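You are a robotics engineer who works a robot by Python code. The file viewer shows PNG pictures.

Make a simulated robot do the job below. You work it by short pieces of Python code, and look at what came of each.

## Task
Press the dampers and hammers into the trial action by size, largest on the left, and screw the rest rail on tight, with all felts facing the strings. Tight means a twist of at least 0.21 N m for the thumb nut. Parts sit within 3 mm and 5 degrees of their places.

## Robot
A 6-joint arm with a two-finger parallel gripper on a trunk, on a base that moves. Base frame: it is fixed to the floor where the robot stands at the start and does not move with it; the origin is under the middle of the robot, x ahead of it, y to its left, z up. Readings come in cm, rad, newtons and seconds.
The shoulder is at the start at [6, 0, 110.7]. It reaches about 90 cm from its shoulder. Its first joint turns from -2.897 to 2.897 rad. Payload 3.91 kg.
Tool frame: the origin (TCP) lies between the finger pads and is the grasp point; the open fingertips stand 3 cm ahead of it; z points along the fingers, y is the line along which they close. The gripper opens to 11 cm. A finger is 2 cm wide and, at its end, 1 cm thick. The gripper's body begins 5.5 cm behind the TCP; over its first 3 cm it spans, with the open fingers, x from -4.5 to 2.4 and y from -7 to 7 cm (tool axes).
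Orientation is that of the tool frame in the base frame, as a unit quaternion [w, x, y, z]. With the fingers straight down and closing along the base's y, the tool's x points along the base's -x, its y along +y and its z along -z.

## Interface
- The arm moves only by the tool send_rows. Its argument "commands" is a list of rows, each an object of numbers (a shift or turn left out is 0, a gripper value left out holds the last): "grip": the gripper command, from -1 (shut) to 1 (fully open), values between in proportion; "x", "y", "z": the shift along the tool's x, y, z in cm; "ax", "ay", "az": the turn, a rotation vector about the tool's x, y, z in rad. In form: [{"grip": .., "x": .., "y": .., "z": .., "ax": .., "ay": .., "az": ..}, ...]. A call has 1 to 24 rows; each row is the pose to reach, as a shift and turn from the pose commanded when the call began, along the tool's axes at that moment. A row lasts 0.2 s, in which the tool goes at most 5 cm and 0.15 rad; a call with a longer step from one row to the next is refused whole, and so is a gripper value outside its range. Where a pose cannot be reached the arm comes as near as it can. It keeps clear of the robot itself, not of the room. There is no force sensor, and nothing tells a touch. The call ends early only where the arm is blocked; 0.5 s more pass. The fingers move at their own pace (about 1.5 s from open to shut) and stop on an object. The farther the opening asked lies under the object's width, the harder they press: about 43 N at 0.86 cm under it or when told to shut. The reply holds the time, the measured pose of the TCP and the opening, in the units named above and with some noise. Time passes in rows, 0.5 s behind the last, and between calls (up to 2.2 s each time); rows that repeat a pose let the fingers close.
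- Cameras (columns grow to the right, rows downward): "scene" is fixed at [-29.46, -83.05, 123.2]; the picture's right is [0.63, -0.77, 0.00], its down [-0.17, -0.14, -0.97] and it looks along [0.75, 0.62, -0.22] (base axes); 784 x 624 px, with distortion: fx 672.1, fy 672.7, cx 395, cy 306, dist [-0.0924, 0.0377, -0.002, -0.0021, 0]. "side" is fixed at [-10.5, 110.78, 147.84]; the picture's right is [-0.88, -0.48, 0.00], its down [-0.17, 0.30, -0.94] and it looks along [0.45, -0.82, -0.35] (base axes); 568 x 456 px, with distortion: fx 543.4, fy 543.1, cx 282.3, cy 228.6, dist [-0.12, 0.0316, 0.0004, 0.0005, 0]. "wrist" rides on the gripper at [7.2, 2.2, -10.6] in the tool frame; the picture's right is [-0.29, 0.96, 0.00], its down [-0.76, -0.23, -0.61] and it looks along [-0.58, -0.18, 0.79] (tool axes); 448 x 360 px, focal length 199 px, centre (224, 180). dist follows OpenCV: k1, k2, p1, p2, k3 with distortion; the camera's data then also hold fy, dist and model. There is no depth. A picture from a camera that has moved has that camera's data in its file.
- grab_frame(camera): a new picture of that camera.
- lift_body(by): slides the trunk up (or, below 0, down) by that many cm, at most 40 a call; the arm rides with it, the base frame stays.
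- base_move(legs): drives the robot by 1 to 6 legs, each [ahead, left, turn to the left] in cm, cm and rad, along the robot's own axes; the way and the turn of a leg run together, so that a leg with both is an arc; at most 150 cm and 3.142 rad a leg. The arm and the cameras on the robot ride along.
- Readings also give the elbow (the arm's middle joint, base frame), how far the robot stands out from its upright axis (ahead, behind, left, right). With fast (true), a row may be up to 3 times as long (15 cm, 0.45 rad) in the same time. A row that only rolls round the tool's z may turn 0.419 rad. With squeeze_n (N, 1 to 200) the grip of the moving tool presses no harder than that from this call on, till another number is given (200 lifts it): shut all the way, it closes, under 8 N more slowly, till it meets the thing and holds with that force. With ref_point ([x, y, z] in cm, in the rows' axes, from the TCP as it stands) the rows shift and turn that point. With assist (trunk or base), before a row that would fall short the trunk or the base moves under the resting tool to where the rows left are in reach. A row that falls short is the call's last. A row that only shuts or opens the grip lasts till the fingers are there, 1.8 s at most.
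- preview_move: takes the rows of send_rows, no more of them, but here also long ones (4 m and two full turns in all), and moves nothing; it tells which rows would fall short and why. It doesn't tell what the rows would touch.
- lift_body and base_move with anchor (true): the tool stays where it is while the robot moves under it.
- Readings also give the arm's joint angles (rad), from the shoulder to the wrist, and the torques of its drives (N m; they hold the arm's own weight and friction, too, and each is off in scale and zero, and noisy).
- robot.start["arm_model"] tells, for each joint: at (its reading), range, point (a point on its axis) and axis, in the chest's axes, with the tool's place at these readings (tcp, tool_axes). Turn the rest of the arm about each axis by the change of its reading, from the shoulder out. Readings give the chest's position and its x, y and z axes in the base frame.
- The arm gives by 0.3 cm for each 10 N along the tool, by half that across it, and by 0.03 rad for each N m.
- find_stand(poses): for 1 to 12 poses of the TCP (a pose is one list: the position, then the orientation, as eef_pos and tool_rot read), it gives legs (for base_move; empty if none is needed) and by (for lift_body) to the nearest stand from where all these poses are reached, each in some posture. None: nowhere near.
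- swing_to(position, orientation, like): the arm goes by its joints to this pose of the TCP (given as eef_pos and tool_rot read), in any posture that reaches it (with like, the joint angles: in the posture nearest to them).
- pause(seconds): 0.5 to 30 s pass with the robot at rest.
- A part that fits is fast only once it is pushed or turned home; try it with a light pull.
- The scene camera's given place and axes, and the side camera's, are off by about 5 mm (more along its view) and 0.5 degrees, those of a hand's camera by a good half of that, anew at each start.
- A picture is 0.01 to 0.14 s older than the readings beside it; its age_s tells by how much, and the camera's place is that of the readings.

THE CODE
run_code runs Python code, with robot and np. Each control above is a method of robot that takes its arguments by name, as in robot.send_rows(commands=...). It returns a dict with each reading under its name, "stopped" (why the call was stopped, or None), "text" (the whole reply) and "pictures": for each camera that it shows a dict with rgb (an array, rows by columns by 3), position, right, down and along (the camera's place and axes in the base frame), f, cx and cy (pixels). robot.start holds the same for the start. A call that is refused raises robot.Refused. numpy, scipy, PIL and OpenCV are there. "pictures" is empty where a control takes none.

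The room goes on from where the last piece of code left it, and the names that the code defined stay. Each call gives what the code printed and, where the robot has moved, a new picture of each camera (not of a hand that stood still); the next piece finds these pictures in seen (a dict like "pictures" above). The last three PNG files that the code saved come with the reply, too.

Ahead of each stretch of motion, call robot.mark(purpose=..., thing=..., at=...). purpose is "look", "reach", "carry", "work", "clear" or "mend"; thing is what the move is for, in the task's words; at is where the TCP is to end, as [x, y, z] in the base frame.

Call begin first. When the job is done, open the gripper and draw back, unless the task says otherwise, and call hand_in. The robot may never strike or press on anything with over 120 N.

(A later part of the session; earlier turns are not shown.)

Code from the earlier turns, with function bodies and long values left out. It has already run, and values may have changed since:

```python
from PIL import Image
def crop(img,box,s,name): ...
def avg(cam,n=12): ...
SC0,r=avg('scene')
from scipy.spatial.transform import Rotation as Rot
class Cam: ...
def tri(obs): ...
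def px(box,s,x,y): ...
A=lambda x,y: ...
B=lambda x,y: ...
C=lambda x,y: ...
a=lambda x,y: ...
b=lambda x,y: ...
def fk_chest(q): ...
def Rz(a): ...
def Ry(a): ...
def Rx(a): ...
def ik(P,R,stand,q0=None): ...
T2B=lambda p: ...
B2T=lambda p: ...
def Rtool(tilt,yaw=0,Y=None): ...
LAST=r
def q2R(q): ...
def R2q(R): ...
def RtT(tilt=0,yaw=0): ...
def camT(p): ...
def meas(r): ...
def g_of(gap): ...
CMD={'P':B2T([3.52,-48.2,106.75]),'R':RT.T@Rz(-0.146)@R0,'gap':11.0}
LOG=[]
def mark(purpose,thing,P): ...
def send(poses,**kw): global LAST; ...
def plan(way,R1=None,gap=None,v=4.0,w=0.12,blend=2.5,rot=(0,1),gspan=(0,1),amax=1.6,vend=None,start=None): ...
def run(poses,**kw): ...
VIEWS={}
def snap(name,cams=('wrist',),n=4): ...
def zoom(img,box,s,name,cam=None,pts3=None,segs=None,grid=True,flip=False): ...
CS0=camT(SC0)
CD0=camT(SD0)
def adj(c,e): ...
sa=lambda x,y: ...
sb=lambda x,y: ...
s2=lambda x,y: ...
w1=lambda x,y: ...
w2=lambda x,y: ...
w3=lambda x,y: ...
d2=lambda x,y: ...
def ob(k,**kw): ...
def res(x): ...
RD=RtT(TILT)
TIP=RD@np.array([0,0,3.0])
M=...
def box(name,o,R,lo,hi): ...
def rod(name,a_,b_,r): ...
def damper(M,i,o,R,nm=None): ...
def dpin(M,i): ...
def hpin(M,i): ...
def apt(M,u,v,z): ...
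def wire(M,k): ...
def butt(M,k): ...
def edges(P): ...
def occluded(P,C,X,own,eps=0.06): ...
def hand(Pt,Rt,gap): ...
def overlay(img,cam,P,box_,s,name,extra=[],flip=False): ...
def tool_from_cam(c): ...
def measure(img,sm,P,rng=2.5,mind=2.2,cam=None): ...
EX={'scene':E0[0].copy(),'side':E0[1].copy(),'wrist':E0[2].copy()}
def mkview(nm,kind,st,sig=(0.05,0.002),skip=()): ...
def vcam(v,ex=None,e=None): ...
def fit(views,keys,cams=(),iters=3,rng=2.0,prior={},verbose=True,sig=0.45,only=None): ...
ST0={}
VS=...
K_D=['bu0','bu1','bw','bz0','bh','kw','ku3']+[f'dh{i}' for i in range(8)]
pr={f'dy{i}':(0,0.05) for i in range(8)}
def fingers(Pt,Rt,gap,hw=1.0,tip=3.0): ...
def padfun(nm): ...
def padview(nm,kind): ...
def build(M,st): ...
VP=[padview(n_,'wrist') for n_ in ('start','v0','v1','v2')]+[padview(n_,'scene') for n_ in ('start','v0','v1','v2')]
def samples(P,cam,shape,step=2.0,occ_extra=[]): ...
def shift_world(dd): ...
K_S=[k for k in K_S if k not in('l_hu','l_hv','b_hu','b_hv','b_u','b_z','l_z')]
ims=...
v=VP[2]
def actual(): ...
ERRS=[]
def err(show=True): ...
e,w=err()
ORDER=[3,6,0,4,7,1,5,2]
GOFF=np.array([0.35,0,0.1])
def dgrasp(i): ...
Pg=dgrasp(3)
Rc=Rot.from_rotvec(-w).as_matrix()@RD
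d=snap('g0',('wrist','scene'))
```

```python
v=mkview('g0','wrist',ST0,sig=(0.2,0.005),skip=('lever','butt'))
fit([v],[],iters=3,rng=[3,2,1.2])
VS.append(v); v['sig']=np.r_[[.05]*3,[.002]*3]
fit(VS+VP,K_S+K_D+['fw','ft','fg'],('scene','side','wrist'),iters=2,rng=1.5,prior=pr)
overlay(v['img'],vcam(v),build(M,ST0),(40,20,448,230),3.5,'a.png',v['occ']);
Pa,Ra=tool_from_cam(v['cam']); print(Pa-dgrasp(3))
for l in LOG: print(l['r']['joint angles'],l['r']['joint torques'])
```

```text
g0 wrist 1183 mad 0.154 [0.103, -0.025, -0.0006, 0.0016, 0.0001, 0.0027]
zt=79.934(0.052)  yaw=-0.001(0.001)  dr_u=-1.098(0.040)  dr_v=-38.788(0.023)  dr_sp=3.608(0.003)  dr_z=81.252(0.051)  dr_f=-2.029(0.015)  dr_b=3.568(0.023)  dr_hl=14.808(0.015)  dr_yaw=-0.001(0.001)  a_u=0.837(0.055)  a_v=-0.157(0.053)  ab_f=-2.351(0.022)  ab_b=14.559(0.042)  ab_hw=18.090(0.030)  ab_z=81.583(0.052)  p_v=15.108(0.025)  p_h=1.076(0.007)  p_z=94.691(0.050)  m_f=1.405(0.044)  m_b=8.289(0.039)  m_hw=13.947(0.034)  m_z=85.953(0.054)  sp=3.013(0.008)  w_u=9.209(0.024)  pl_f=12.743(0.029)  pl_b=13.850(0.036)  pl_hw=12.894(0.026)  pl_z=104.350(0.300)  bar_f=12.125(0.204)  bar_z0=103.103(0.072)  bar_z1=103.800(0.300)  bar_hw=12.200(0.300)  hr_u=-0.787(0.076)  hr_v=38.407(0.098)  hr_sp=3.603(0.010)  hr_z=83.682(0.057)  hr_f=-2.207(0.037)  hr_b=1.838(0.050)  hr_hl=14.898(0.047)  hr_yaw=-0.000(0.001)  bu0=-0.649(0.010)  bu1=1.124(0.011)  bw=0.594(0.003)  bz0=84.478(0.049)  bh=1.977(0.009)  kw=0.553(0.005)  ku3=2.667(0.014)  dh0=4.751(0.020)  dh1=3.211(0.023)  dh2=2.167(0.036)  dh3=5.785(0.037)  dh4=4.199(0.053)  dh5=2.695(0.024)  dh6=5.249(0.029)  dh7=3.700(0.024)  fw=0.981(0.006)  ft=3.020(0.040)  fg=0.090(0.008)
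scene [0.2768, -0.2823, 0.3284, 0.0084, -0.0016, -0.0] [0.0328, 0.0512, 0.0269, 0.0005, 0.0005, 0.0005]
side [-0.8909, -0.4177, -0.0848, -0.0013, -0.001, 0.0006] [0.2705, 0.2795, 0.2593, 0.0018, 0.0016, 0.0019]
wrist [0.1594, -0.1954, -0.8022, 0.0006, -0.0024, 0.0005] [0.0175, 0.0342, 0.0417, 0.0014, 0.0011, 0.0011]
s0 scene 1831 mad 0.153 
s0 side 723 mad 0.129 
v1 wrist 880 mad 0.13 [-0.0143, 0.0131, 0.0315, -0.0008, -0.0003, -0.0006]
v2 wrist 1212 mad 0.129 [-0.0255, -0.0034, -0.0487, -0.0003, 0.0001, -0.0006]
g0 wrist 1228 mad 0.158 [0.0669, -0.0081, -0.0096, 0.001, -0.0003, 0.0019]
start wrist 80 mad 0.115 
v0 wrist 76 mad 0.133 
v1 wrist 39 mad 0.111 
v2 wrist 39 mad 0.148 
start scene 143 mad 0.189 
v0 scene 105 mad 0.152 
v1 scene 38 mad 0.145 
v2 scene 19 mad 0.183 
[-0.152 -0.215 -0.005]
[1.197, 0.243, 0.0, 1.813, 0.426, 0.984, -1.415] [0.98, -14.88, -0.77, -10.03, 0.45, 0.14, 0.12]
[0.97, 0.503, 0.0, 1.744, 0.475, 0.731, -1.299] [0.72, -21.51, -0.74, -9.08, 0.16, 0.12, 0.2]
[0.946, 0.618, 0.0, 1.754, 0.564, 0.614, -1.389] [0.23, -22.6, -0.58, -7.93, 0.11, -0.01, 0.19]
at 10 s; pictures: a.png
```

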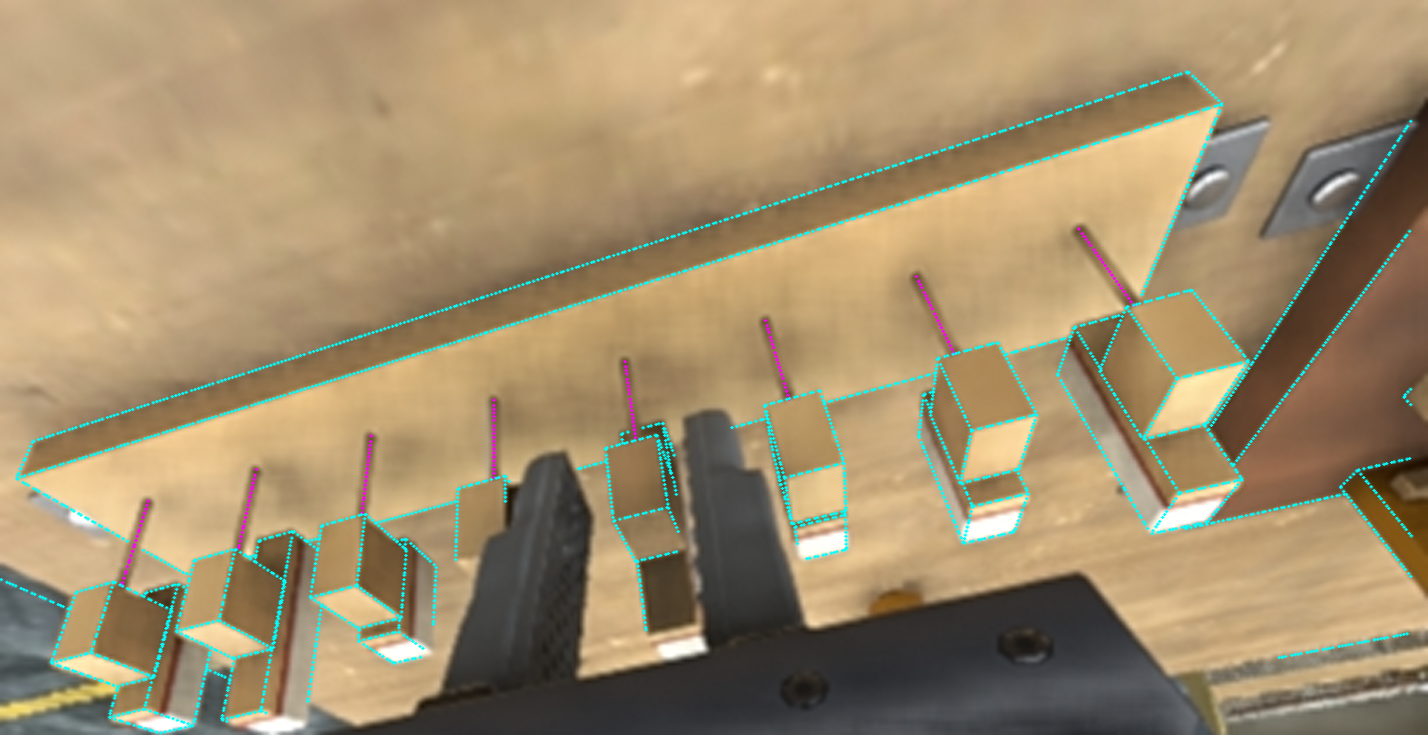

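```python
def vtool(v): return tool_from_cam(adj(v['cam'],v['e']))
def locate(nm,st,keys=(),prior={},n=4,cams=('wrist',),skip=('lever','butt'),rng=(3,2,1.3,1.3),verbose=True):
    d=snap(nm,cams,n); v=mkview(nm,'wrist',st,sig=(0.1,0.003),skip=skip); d['view']=v
    fit([v],list(keys),iters=len(rng),rng=list(rng),prior=prior,verbose=verbose)
    Pa,Ra=vtool(v); d['act']=(Pa,Ra); e=Pa-CMD['P']; w=Rot.from_matrix(Ra@CMD['R'].T).as_rotvec(); d['err']=(e,w)
    print('   act-cmd',e,'rot',w.round(4).tolist())
    return v,Pa,Ra
for v in VS[2:]:
    v['sig']=np.r_[[.07]*3,[.002]*3]
fit(VS+VP,K_S+K_D+['fw','ft','fg'],('scene','side','wrist'),iters=2,rng=1.5,prior=pr,verbose=False)
for v in VS[2:]:
    Pa,Ra=vtool(v); d=VIEWS[v['name']]; print(v['name'],Pa-d['cmd'][0],Rot.from_matrix(Ra@d['cmd'][1].T).as_rotvec().round(4).tolist(),'meas-act',d['meas'][0]-Pa)
Pa,Ra=vtool(VS[-1]); dP=dgrasp(3)-Pa; print(dP); dP[2]=0
P1=CMD['P']+dP
r=send([(P1,CMD['R'],None),(P1,CMD['R'],0.0)])
v,Pa,Ra=locate('c0',ST0,cams=('wrist','scene')); print(Pa-dgrasp(3))
overlay(v['img'],vcam(v),build(M,ST0),(130,60,330,220),6,'a.png',v['occ']);
```

```text
v1 [ 0.006  0.073 -0.029] [0.0002, 0.0043, -0.0032] meas-act [-0.111 -0.049 -0.051]
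v2 [0.146 0.117 0.095] [-0.0006, 0.0028, -0.0034] meas-act [-0.031  0.051  0.074]
g0 [ 0.045 -0.04   0.101] [0.0005, -0.0012, -0.0009] meas-act [ 0.061 -0.155  0.08 ]
[ 0.137  0.148 -0.008]
t 10.6 n 2 cmd [ -1.918 -36.944  87.279] meas-cmd [ 0.023 -0.092  0.201] rot [0.    0.001 0.   ] gap 1.16 

c0 wrist 1218 mad 0.151 [0.0388, -0.094, 0.0736, 0.0014, -0.0009, -0.0002]
   act-cmd [ 0.022 -0.024  0.179] rot [-0.0007, -0.0004, -0.0026]
[-0.023  0.016  0.086]
at 11 s; pictures: scene, wrist, side, a.png
```

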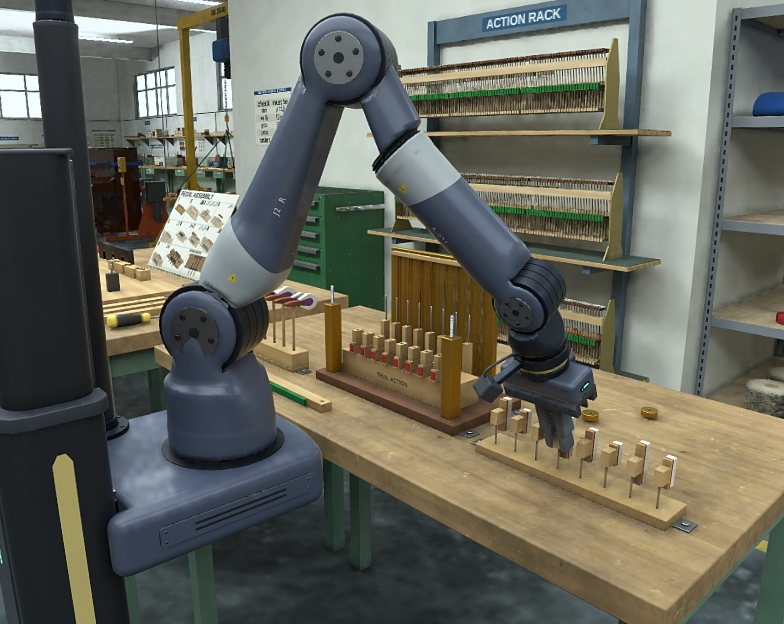

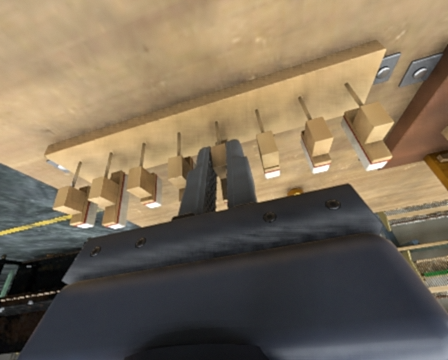

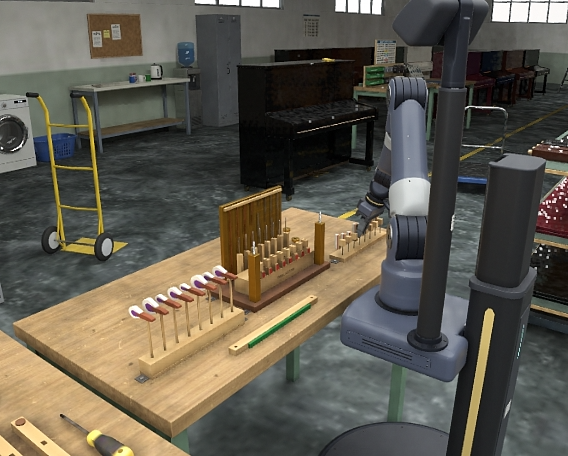

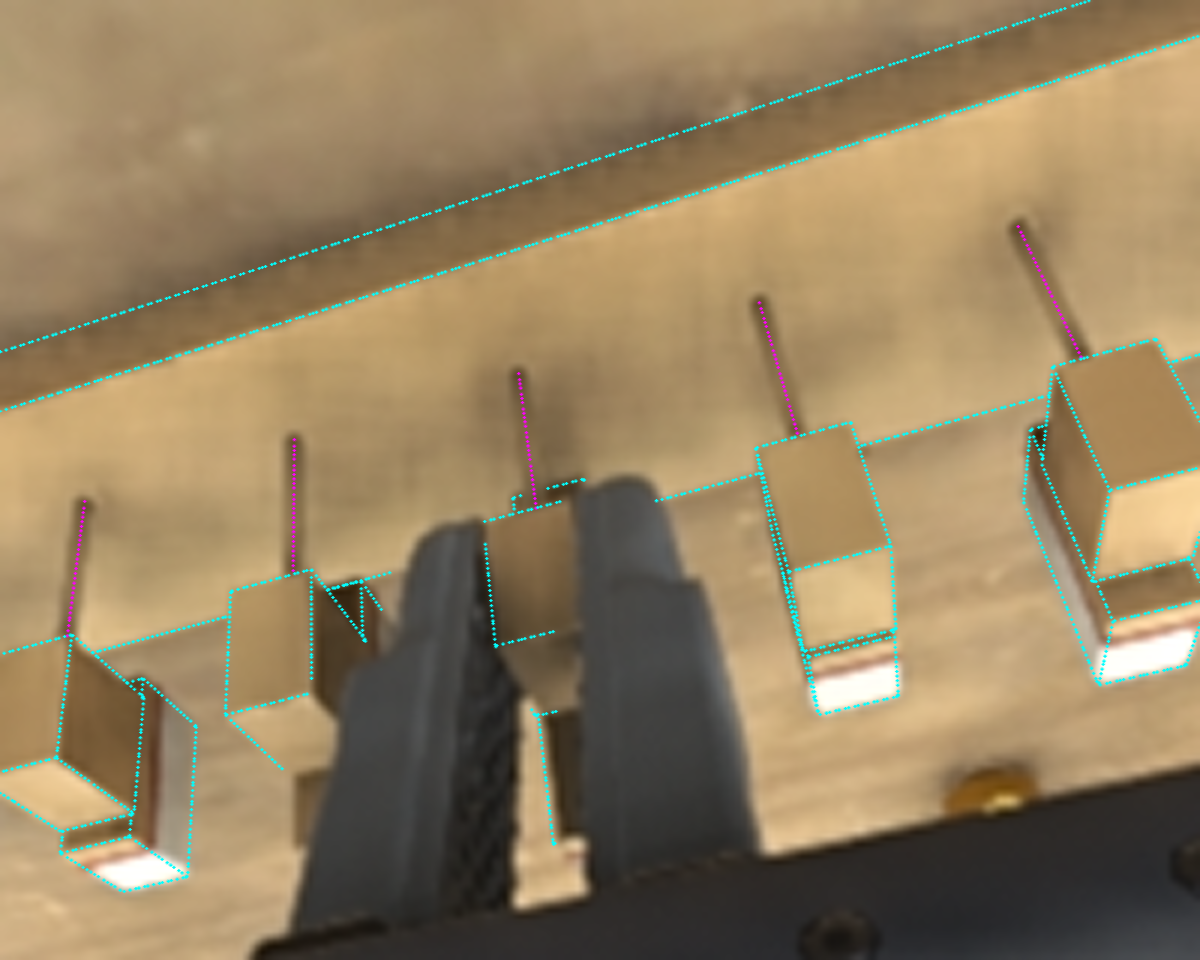

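```python
def hold_from(Pa,Ra,o,Ro): return Ra.T@(o-Pa), Ra.T@Ro
HOLD=hold_from(Pa,Ra,dpin(M,3)+[0,0,M['bz0']],Rz(M['yaw'])); print(HOLD)
def tcp_for(o,R=None): return np.array(o,float)-(RD if R is None else R)@HOLD[0]
W0_=wire(M,0); print(W0_)
mark('carry','largest damper',tcp_for(W0_+[0,0,-1.3]))
p0=CMD['P']; off=tcp_for([0,0,0])
way=[p0+[0,0,8.5],np.array([3.5,-23,100.3])+off,np.array([4.5,-5,100.0])+off]
pl=plan(way,RD,blend=[4,8]); print(len(pl)); print(np.array([p[0]-off for p in pl]))
r=run(pl)
d=snap('t0',('wrist','scene','side')); zoom(d['wrist'],(0,0,448,230),3.2,'a.png');
```

```text
(array([ 0.382, -0.017,  3.048]), array([[-0.926, -0.001, -0.377],
       [-0.001,  1.   ,  0.   ],
       [ 0.377,  0.001, -0.926]]))
[10.037 10.371 95.85 ]
14
[[ -1.13  -36.961  85.234]
 [ -1.13  -36.961  87.623]
 [ -1.057 -36.74   90.687]
 [ -0.673 -35.582  93.023]
 [  0.061 -33.367  94.737]
 [  1.119 -30.177  96.449]
 [  2.123 -26.842  98.032]
 [  2.936 -23.295  99.209]
 [  3.527 -19.582  99.917]
 [  3.893 -15.783 100.163]
 [  4.113 -11.961 100.116]
 [  4.316  -8.309 100.055]
 [  4.449  -5.923 100.015]
 [  4.5    -5.    100.   ]]
t 14.6 n 14 cmd [  3.713  -4.983 102.97 ] meas-cmd [0.025 0.093 0.04 ] rot [ 0.003 -0.001  0.005] gap 1.15
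at 15 s; pictures: scene, wrist, side, a.png
```

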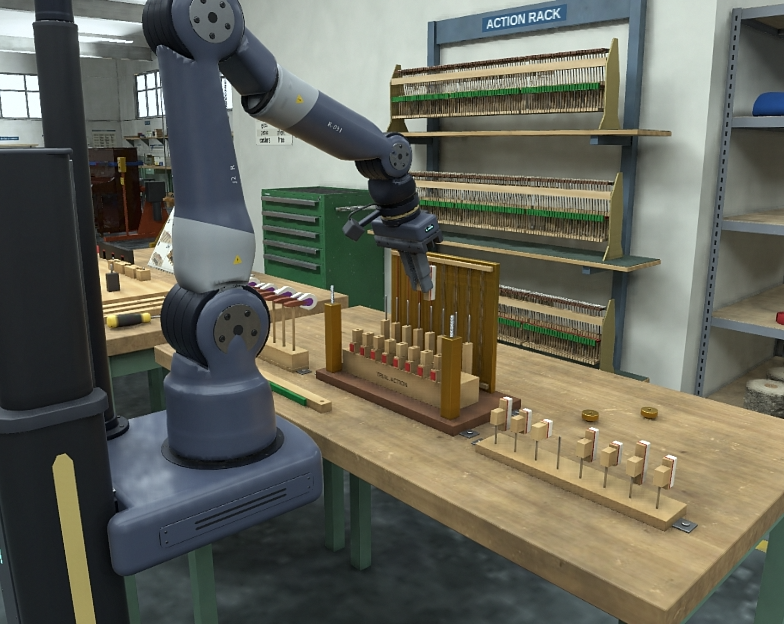

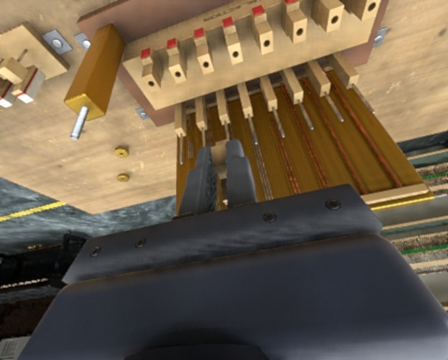

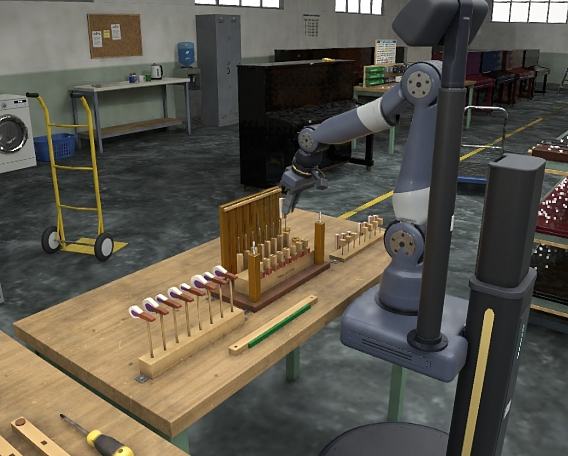

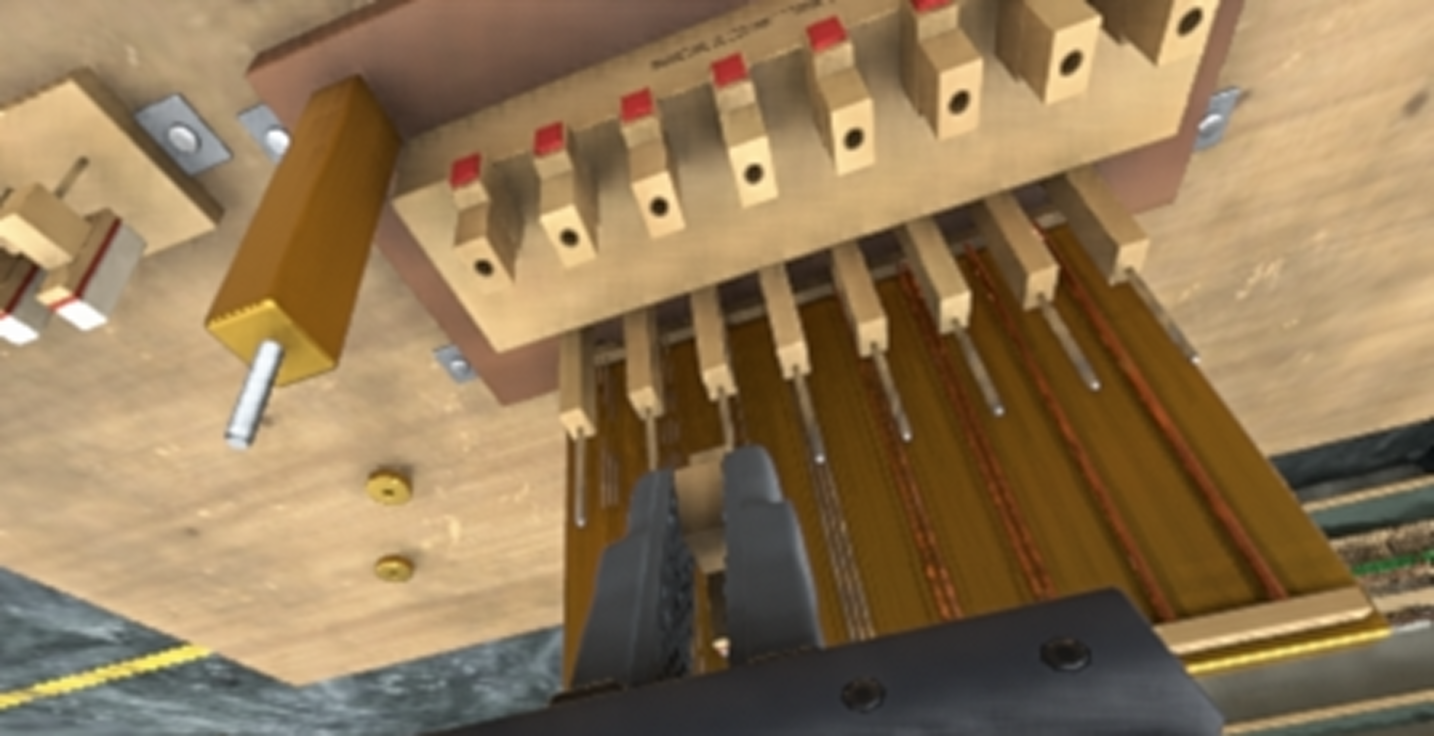

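```python
ST1={'drack':[0,1,2,4,5,6,7]}
M.update(l_hu=0.55,l_hv=0.5,b_hu=0.9,b_hv=0.59,b_z=90.33,l_z=91.0,b_u=2.21)
v=mkview('t0','wrist',ST1,sig=(0.07,0.002))
fit([v],[],iters=3,rng=[3,2,1.5],only=('post','stud','beam','base','drack','plate','wire'))
VS.append(v); vc=VIEWS['c0']['view']; vc['sig']=np.r_[[.07]*3,[.002]*3]; vc['skip']=('D3',); VS.append(vc)
for w_ in VS: w_['skip']=tuple(s_ for s_ in w_['skip'] if s_ not in('lever','butt')) if w_['kind']!='side' else w_['skip']
K_S+=['l_hu','l_hv','b_hu','b_hv','b_u','b_z','l_z']
fit(VS+VP,K_S+K_D+['fw','ft','fg'],('scene','side','wrist'),iters=4,rng=[2,1.5,1.3,1.3],prior=pr)
overlay(v['img'],vcam(v),build(M,ST1),(0,0,448,230),3.2,'a.png',v['occ'])
overlay(VIEWS['t0']['scene'],vcam(VS[0]),build(M,ST1),(535,410,595,480),12,'b.png')
overlay(VIEWS['t0']['scene'],vcam(VS[0]),build(M,ST1),(340,255,480,390),8,'c.png');
```

```text
t0 wrist 753 mad 0.459 [0.1586, 0.0238, 0.1076, -0.0015, 0.0018, -0.0022]
zt=79.993(0.048)  yaw=-0.002(0.001)  dr_u=-1.109(0.037)  dr_v=-38.793(0.023)  dr_sp=3.607(0.003)  dr_z=81.295(0.047)  dr_f=-2.029(0.011)  dr_b=3.567(0.016)  dr_hl=14.798(0.013)  dr_yaw=-0.000(0.001)  a_u=0.744(0.045)  a_v=-0.272(0.040)  ab_f=-2.240(0.013)  ab_b=14.662(0.033)  ab_hw=18.011(0.020)  ab_z=81.654(0.047)  p_v=15.112(0.018)  p_h=1.078(0.005)  p_z=94.792(0.045)  m_f=1.300(0.015)  m_b=8.228(0.021)  m_hw=13.990(0.018)  m_z=86.100(0.047)  sp=3.002(0.004)  w_u=9.039(0.018)  pl_f=12.698(0.020)  pl_b=13.790(0.025)  pl_hw=12.911(0.017)  pl_z=104.333(0.049)  bar_f=11.884(0.070)  bar_z0=103.224(0.049)  bar_z1=103.922(0.048)  bar_hw=12.414(0.063)  hr_u=-0.865(0.065)  hr_v=38.249(0.077)  hr_sp=3.599(0.009)  hr_z=83.772(0.053)  hr_f=-2.168(0.035)  hr_b=1.864(0.049)  hr_hl=14.851(0.044)  hr_yaw=0.000(0.001)  l_hu=0.785(0.010)  l_hv=0.512(0.005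)  b_hu=0.888(0.006)  b_hv=0.573(0.005)  b_u=2.212(0.012)  b_z=90.394(0.047)  l_z=91.033(0.048)  bu0=-0.654(0.008)  bu1=1.113(0.009)  bw=0.593(0.003)  bz0=84.512(0.046)  bh=1.981(0.007)  kw=0.555(0.004)  ku3=2.663(0.011)  dh0=4.744(0.015)  dh1=3.209(0.018)  dh2=2.161(0.029)  dh3=5.792(0.037)  dh4=4.227(0.049)  dh5=2.695(0.019)  dh6=5.250(0.023)  dh7=3.709(0.020)  fw=0.984(0.006)  ft=3.038(0.038)  fg=0.091(0.007)
scene [0.2694, -0.2337, 0.3401, 0.0076, -0.0017, 0.0003] [0.0312, 0.0478, 0.0262, 0.0004, 0.0005, 0.0004]
side [-0.6857, -0.214, 0.2688, -0.0031, -0.0006, -0.0019] [0.2353, 0.2733, 0.2249, 0.0017, 0.0014, 0.0018]
wrist [0.1699, -0.2357, -0.7881, 0.0026, -0.0019, 0.0] [0.0148, 0.0307, 0.0398, 0.0011, 0.0009, 0.0009]
s0 scene 1913 mad 0.176 
s0 side 722 mad 0.144 
v1 wrist 950 mad 0.158 [0.007, 0.0202, 0.0134, -0.0012, 0.0003, -0.0003]
v2 wrist 1199 mad 0.142 [-0.0243, 0.0276, -0.0921, -0.0007, 0.0003, -0.0004]
g0 wrist 1213 mad 0.152 [0.0593, 0.028, -0.0502, 0.0008, -0.0004, 0.0018]
t0 wrist 1446 mad 0.16 [0.0011, -0.0237, 0.044, 0.0008, 0.0006, -0.0003]
c0 wrist 1189 mad 0.151 [0.0324, -0.0546, 0.0413, 0.0006, -0.001, -0.0003]
start wrist 77 mad 0.13 
v0 wrist 72 mad 0.111 
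v1 wrist 41 mad 0.108 
v2 wrist 41 mad 0.132 
start scene 143 mad 0.161 
v0 scene 96 mad 0.141 
v1 scene 40 mad 0.143 
v2 scene 19 mad 0.205
at 15 s; pictures: a.png, b.png, c.png
```

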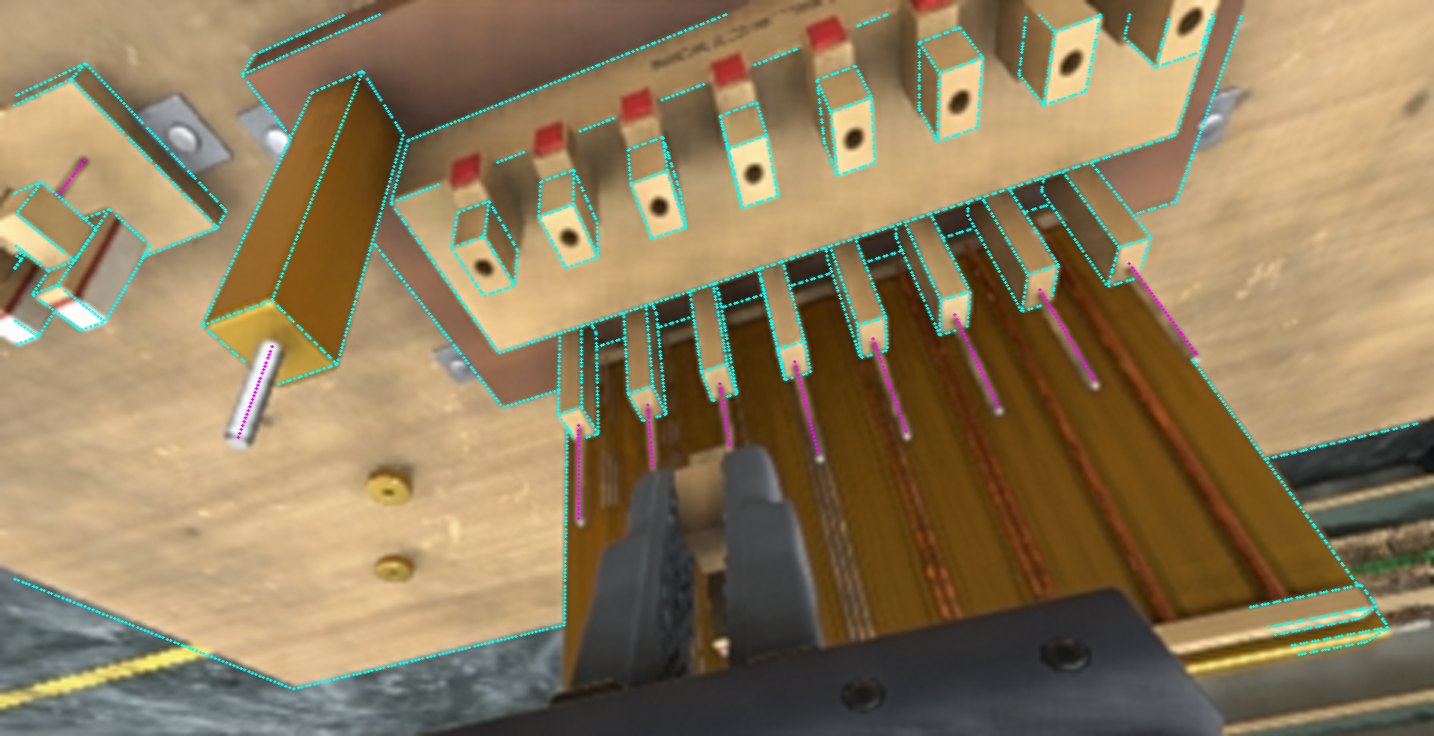

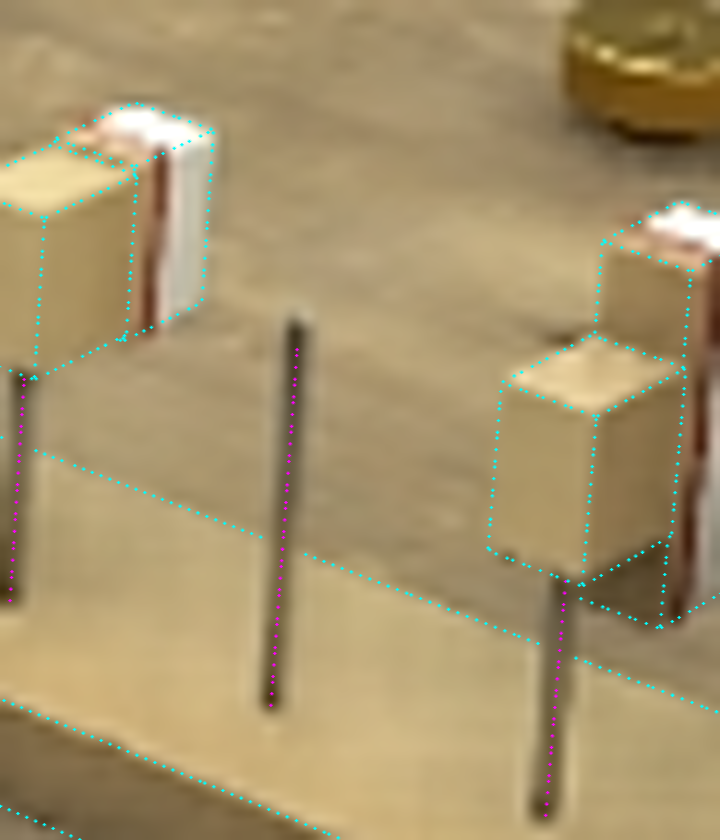

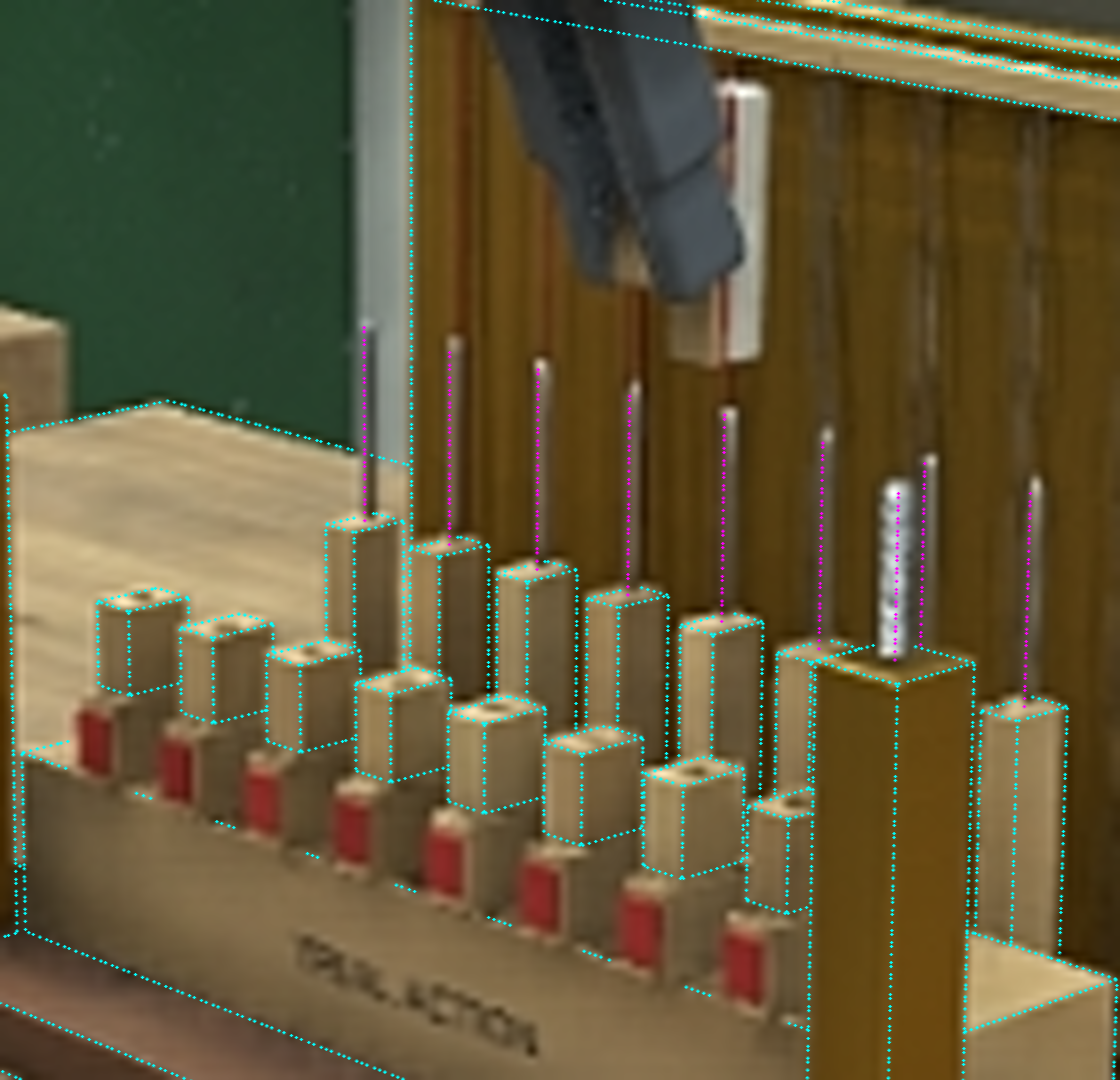

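```python
M.update(l_u=M['w_u'],w_u=9.2,s_v=M['p_v'],s_u=0.,w_z=95.97,s_z=98.4)
for k in range(8): M[f'wu{k}']=0.; M[f'wv{k}']=0.
def wire(M,k): return apt(M,M['w_u']+M[f'wu{k}'],(3.5-k)*M['sp']+M[f'wv{k}'],M['w_z'])
def stud(M,sg,z=None): return apt(M,M['s_u'],sg*M['s_v'],M['s_z'] if z is None else z)
def _build(M,st):
    P=[]; R=Rz(M['yaw']); o=np.array([M['a_u'],M['a_v'],0]); zt=M['zt']; Z=np.array([0,0,1.])
    Rd=Rz(M['yaw']+M['dr_yaw'])
    P.append(box('drack',[M['dr_u'],M['dr_v'],0],Rd,[M['dr_f'],-M['dr_hl'],zt],[M['dr_b'],M['dr_hl'],M['dr_z']]))
    for i in range(8):
        p=dpin(M,i); on=i in st.get('drack',range(8))
        P.append(rod(f'pin{i}',p+Z*M['dr_z'],p+Z*(M['bz0']+(0 if on else 1.45)),0.125))
        if on: P+=damper(M,i,p+[M[f'du{i}'],M[f'dv{i}'],M['bz0']],Rz(M['yaw']+M[f'dy{i}']))
    P.append(box('base',o,R,[M['ab_f'],-M['ab_hw'],zt],[M['ab_b'],M['ab_hw'],M['ab_z']]))
    for sg in (1,-1):
        P.append(box(f'post{sg}',o,R,[-M['p_h'],sg*M['p_v']-M['p_h'],M['ab_z']],[M['p_h'],sg*M['p_v']+M['p_h'],M['p_z']]))
        P.append(rod(f'stud{sg}',stud(M,sg,st.get('stud0',M['p_z'])),stud(M,sg),0.3))
    P.append(box('beam',o,R,[M['m_f'],-M['m_hw'],M['ab_z']],[M['m_b'],M['m_hw'],M['m_z']]))
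    for k in range(8):
        v=(3.5-k)*M['sp']; w=wire(M,k); top=w.copy()
        P.append(box(f'lever{k}',o,R,[M['l_u']-M['l_hu'],v-M['l_hv'],M['m_z']-1.5],[M['l_u']+M['l_hu'],v+M['l_hv'],M['l_z']]))
        if k in st.get('dset',()):
            top[2]=M[f'sz{k}']; P+=damper(M,ORDER[k],top+[M[f'su{k}'],M[f'sv{k}'],0],Rz(M['yaw']+M[f'sy{k}']),f'S{k}')
        P.append(rod(f'wire{k}',[w[0],w[1],M['l_z']],top,0.125))
        P.append(box(f'butt{k}',o,R,[M['b_u']-M['b_hu'],v-M['b_hv'],M['b_z']-2.0],[M['b_u']+M['b_hu'],v+M['b_hv'],M['b_z']]))
        P.append(box(f'_low{k}',o,R,[M['b_u']-1.7,v-.7,M['m_z']],[M['b_u']+1.2,v+.7,M['b_z']-2.0]))
    P.append(box('plate',o,R,[M['pl_f'],-M['pl_hw'],M['ab_z']],[M['pl_b'],M['pl_hw'],M['pl_z']]))
    P.append(box('bar',o,R,[M['bar_f'],-M['bar_hw'],M['bar_z0']],[M['pl_f'],M['bar_hw'],M['bar_z1']]))
    P.append(box('hrack',[M['hr_u'],M['hr_v'],0],Rz(M['yaw']+M['hr_yaw']),[M['hr_f'],-M['hr_hl'],zt],[M['hr_b'],M['hr_hl'],M['hr_z']]))
    for i in st.get('hrack',range(8)):
        p=hpin(M,i); P.append(rod(f'shank{i}',p+Z*M['hr_z'],p+Z*91.,0.25))
    P.append(box('table',[0,0,0],R,[M['t_f'],M['t_r'],zt-4],[M['t_b'],M['t_l'],zt]))
    for f in st.get('extra',[]): P+=f(M)
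    return P
for k in range(8): M[f'sz{k}']=94.5; M[f'su{k}']=0.; M[f'sv{k}']=0.; M[f'sy{k}']=0.
K_S+=['l_u','s_v','s_u']
KW=[f'wu{k}' for k in range(8)]+[f'wv{k}' for k in range(8)]
for k in KW: pr[k]=(0,0.05)
fit(VS+VP,K_S+KW+K_D+['fw','ft','fg'],('scene','side','wrist'),iters=4,rng=[2,1.5,1.3,1.3],prior=pr)
overlay(v['img'],vcam(v),build(M,ST1),(160,40,400,180),6,'a.png',v['occ'])
overlay(SC0['rgb'],vcam(VS[0]),build(M,ST1),(370,285,480,370),12,'b.png')
zoom(v['img'],(160,40,400,180),6,'c.png');
```

```text
zt=80.012(0.048)  yaw=-0.002(0.001)  dr_u=-1.121(0.037)  dr_v=-38.793(0.023)  dr_sp=3.606(0.003)  dr_z=81.313(0.048)  dr_f=-2.029(0.011)  dr_b=3.565(0.016)  dr_hl=14.796(0.013)  dr_yaw=-0.001(0.001)  a_u=0.726(0.045)  a_v=-0.284(0.040)  ab_f=-2.255(0.013)  ab_b=14.639(0.032)  ab_hw=18.003(0.020)  ab_z=81.673(0.048)  p_v=15.120(0.019)  p_h=1.076(0.005)  p_z=94.816(0.046)  m_f=1.282(0.016)  m_b=8.206(0.021)  m_hw=13.988(0.018)  m_z=86.122(0.048)  sp=3.000(0.004)  w_u=9.184(0.029)  pl_f=12.683(0.020)  pl_b=13.778(0.025)  pl_hw=12.902(0.017)  pl_z=104.349(0.049)  bar_f=11.876(0.070)  bar_z0=103.237(0.050)  bar_z1=103.935(0.048)  bar_hw=12.411(0.063)  hr_u=-0.900(0.066)  hr_v=38.216(0.077)  hr_sp=3.597(0.010)  hr_z=83.793(0.054)  hr_f=-2.169(0.035)  hr_b=1.863(0.049)  hr_hl=14.848(0.044)  hr_yaw=0.000(0.001)  l_hu=0.749(0.010)  l_hv=0.517(0.005)  b_hu=0.887(0.006)  b_hv=0.572(0.005)  b_u=2.197(0.012)  b_z=90.420(0.047)  l_z=91.103(0.049)  l_u=8.953(0.018)  s_v=15.009(0.024)  s_u=0.044(0.017)  wu0=0.006(0.041)  wu1=-0.008(0.041)  wu2=-0.009(0.041)  wu3=-0.006(0.040)  wu4=0.006(0.039)  wu5=-0.001(0.037)  wu6=0.020(0.035)  wu7=-0.008(0.032)  wv0=-0.021(0.034)  wv1=0.002(0.029)  wv2=0.006(0.025)  wv3=0.015(0.022)  wv4=0.011(0.022)  wv5=0.005(0.022)  wv6=-0.013(0.021)  wv7=-0.022(0.019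)  bu0=-0.653(0.008)  bu1=1.113(0.009)  bw=0.593(0.003)  bz0=84.530(0.046)  bh=1.981(0.007)  kw=0.555(0.004)  ku3=2.663(0.011)  dh0=4.743(0.015)  dh1=3.209(0.018)  dh2=2.160(0.029)  dh3=5.792(0.037)  dh4=4.227(0.049)  dh5=2.695(0.019)  dh6=5.250(0.023)  dh7=3.711(0.020)  fw=0.983(0.006)  ft=3.022(0.039)  fg=0.091(0.007)
scene [0.2758, -0.2561, 0.3392, 0.0078, -0.0016, 0.0003] [0.0311, 0.049, 0.0262, 0.0004, 0.0005, 0.0004]
side [-0.6036, -0.2182, 0.313, -0.0031, -0.0002, -0.0019] [0.2357, 0.275, 0.2247, 0.0018, 0.0014, 0.0018]
wrist [0.1615, -0.2187, -0.8031, 0.0021, -0.0024, 0.0003] [0.0148, 0.0312, 0.0404, 0.0012, 0.0009, 0.0009]
s0 scene 1909 mad 0.147 
s0 side 716 mad 0.14 
v1 wrist 931 mad 0.148 [-0.001, 0.015, 0.0098, -0.0008, 0.0002, -0.0002]
v2 wrist 1201 mad 0.144 [-0.0238, 0.0261, -0.0916, -0.0006, 0.0005, -0.0004]
g0 wrist 1213 mad 0.151 [0.0599, 0.0261, -0.0512, 0.0009, -0.0003, 0.0018]
t0 wrist 1431 mad 0.147 [-0.0148, -0.0118, 0.0472, -0.0001, 0.0003, -0.0002]
c0 wrist 1191 mad 0.15 [0.033, -0.0572, 0.0398, 0.0008, -0.001, -0.0003]
start wrist 79 mad 0.119 
v0 wrist 74 mad 0.134 
v1 wrist 40 mad 0.116 
v2 wrist 40 mad 0.158 
start scene 142 mad 0.142 
v0 scene 96 mad 0.131 
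v1 scene 36 mad 0.123 
v2 scene 19 mad 0.213
at 15 s; pictures: a.png, b.png, c.png
```

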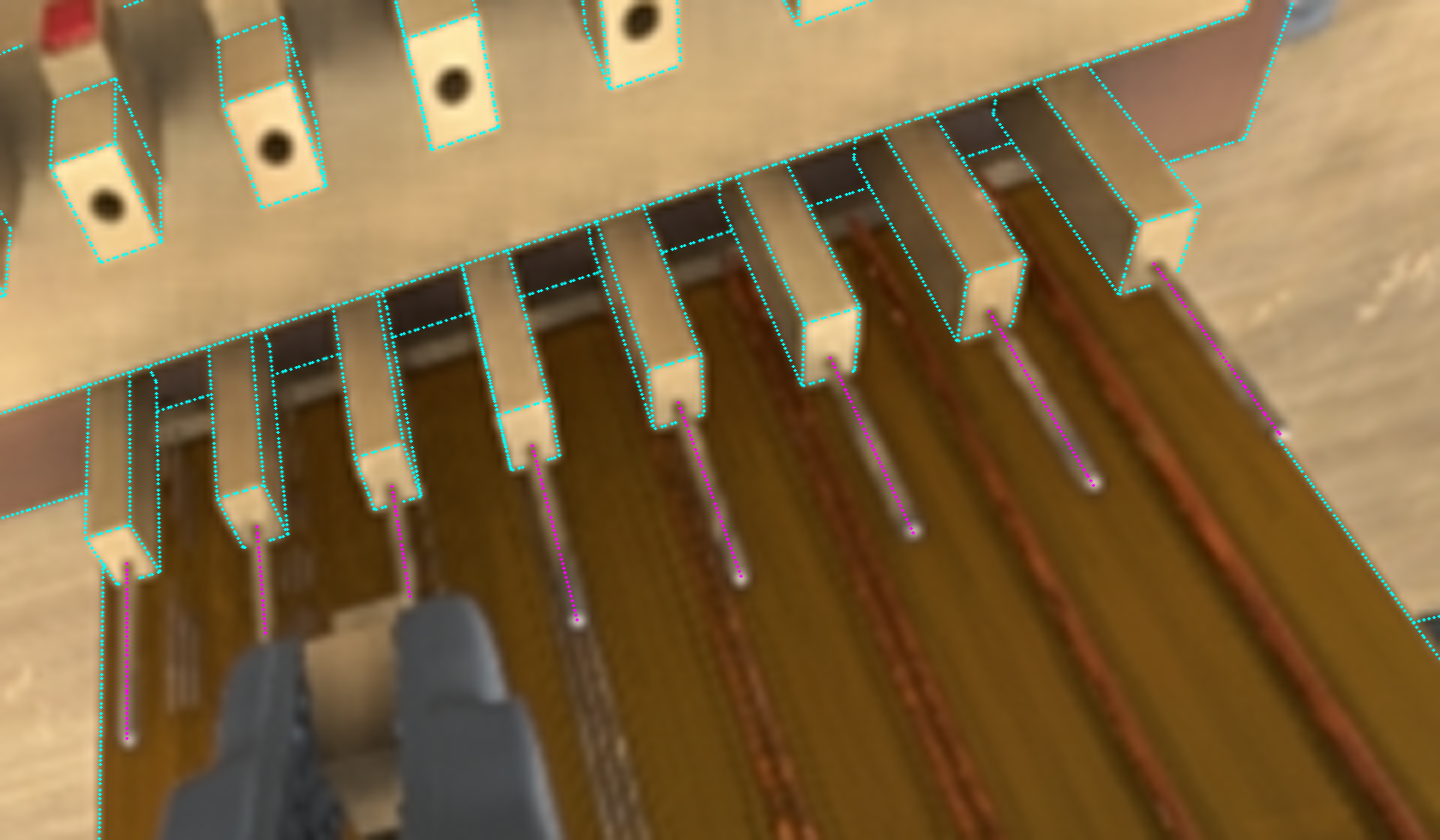

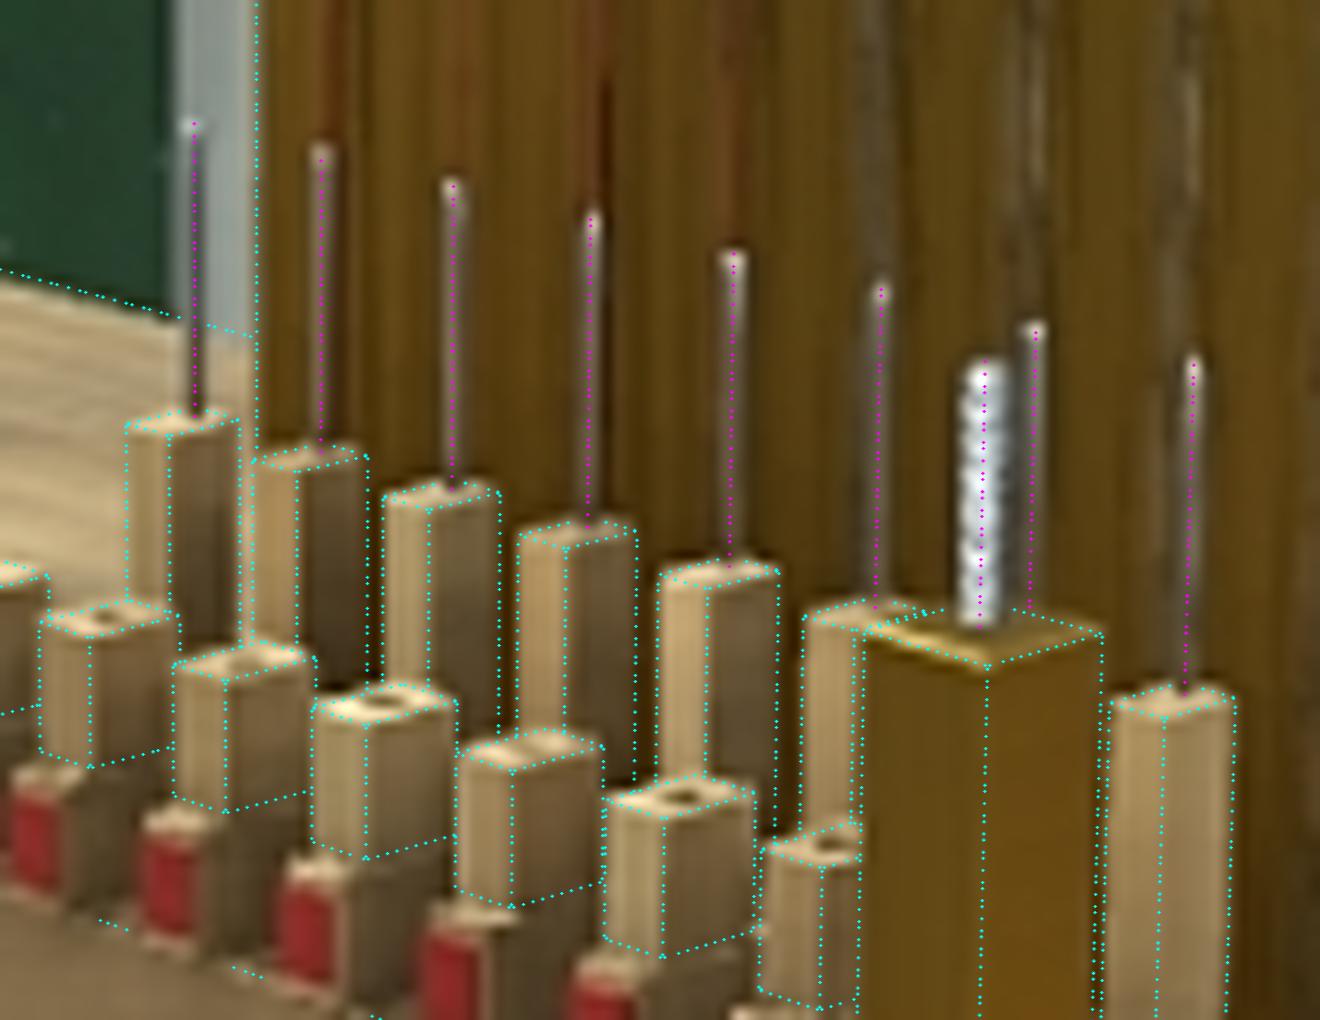

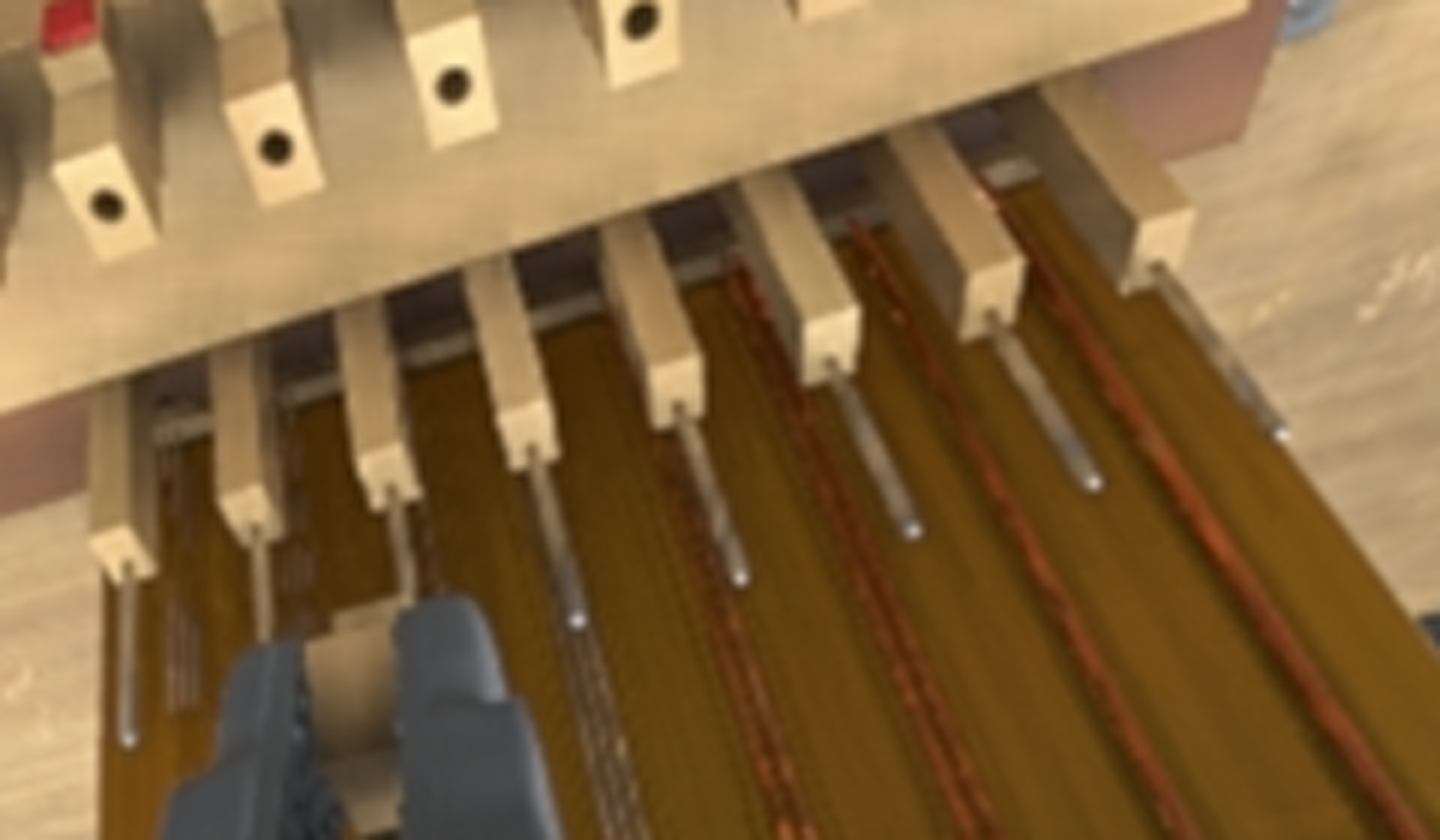

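```python
for k in KW: M[k]=0.
M['w_z']=96.0
Pa,Ra=vtool(vc); HOLD=hold_from(Pa,Ra,dpin(M,3)+[0,0,M['bz0']],Rz(M['yaw'])); print(HOLD[0])
Pa,Ra=vtool(v); print('err',Pa-CMD['P'],Rot.from_matrix(Ra@CMD['R'].T).as_rotvec().round(4))
def heldfun(v,i,H):
    def f(M):
        Pa,Ra=vtool(v); o=Pa+Ra@H[0]+[M['hx'],M['hy'],M['hz']]; return damper(M,i,o,Ry(M['hp'])@Ra@H[1],'H')
    return f
M.update(hx=0.,hy=0.,hz=0.,hp=0.)
W0_=wire(M,0); off=tcp_for([0,0,0])
way=[np.array([5.5,W0_[1]-1.5,98.9])+off,np.array([W0_[0],W0_[1],98.5])+off,W0_+[0,0,0.55]+off]
pl=plan(way,RD,blend=[4,0.9],vend=(2,1.0)); print(np.array([p[0]-off for p in pl]))
r=run(pl)
v,Pa,Ra=locate('h0',ST1,cams=('wrist','scene','side'),skip=())
print('hole-wire',Pa+Ra@HOLD[0]-wire(M,0))
st={**ST1,'extra':[heldfun(v,3,HOLD)]}
overlay(v['img'],vcam(v),build(M,st),(20,0,340,220),4,'a.png',v['occ'])
a1=overlay(v['img'],vcam(v),build(M,st),(185,100,255,210),9,None); a2=zoom(v['img'],(185,100,255,210),9,None); Image.fromarray(np.hstack([a1,a2])).save('b.png')
a1=overlay(VIEWS['h0']['scene'],vcam(VS[0]),build(M,st),(360,255,415,335),12,None); a2=zoom(VIEWS['h0']['scene'],(360,255,415,335),12,None); Image.fromarray(np.hstack([a1,a2])).save('c.png')
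```

```text
[ 0.383 -0.018  3.05 ]
err [0.054 0.15  0.026] [ 0.002 -0.003  0.002]
[[ 4.572 -4.011 99.919]
 [ 4.76  -1.437 99.713]
 [ 5.041  2.416 99.404]
 [ 5.397  6.147 99.099]
 [ 6.451  8.583 98.847]
 [ 8.346  9.666 98.643]
 [ 9.714 10.13  98.292]
 [ 9.928 10.202 97.348]
 [ 9.928 10.202 96.55 ]]
t 16.8 n 9 cmd [ 9.14  10.22  99.521] meas-cmd [ 0.11   0.048 -0.021] rot [ 0.001 -0.003  0.005] gap 1.15 

h0 wrist 1211 mad 0.197 [0.036, 0.0817, 0.0637, -0.0011, -0.0007, -0.0003]
   act-cmd [ 0.052  0.102 -0.002] rot [0.0006, -0.003, 0.0017]
hole-wire [0.061 0.105 0.551]
at 17 s; pictures: scene, wrist, side, a.png, b.png, c.png
```

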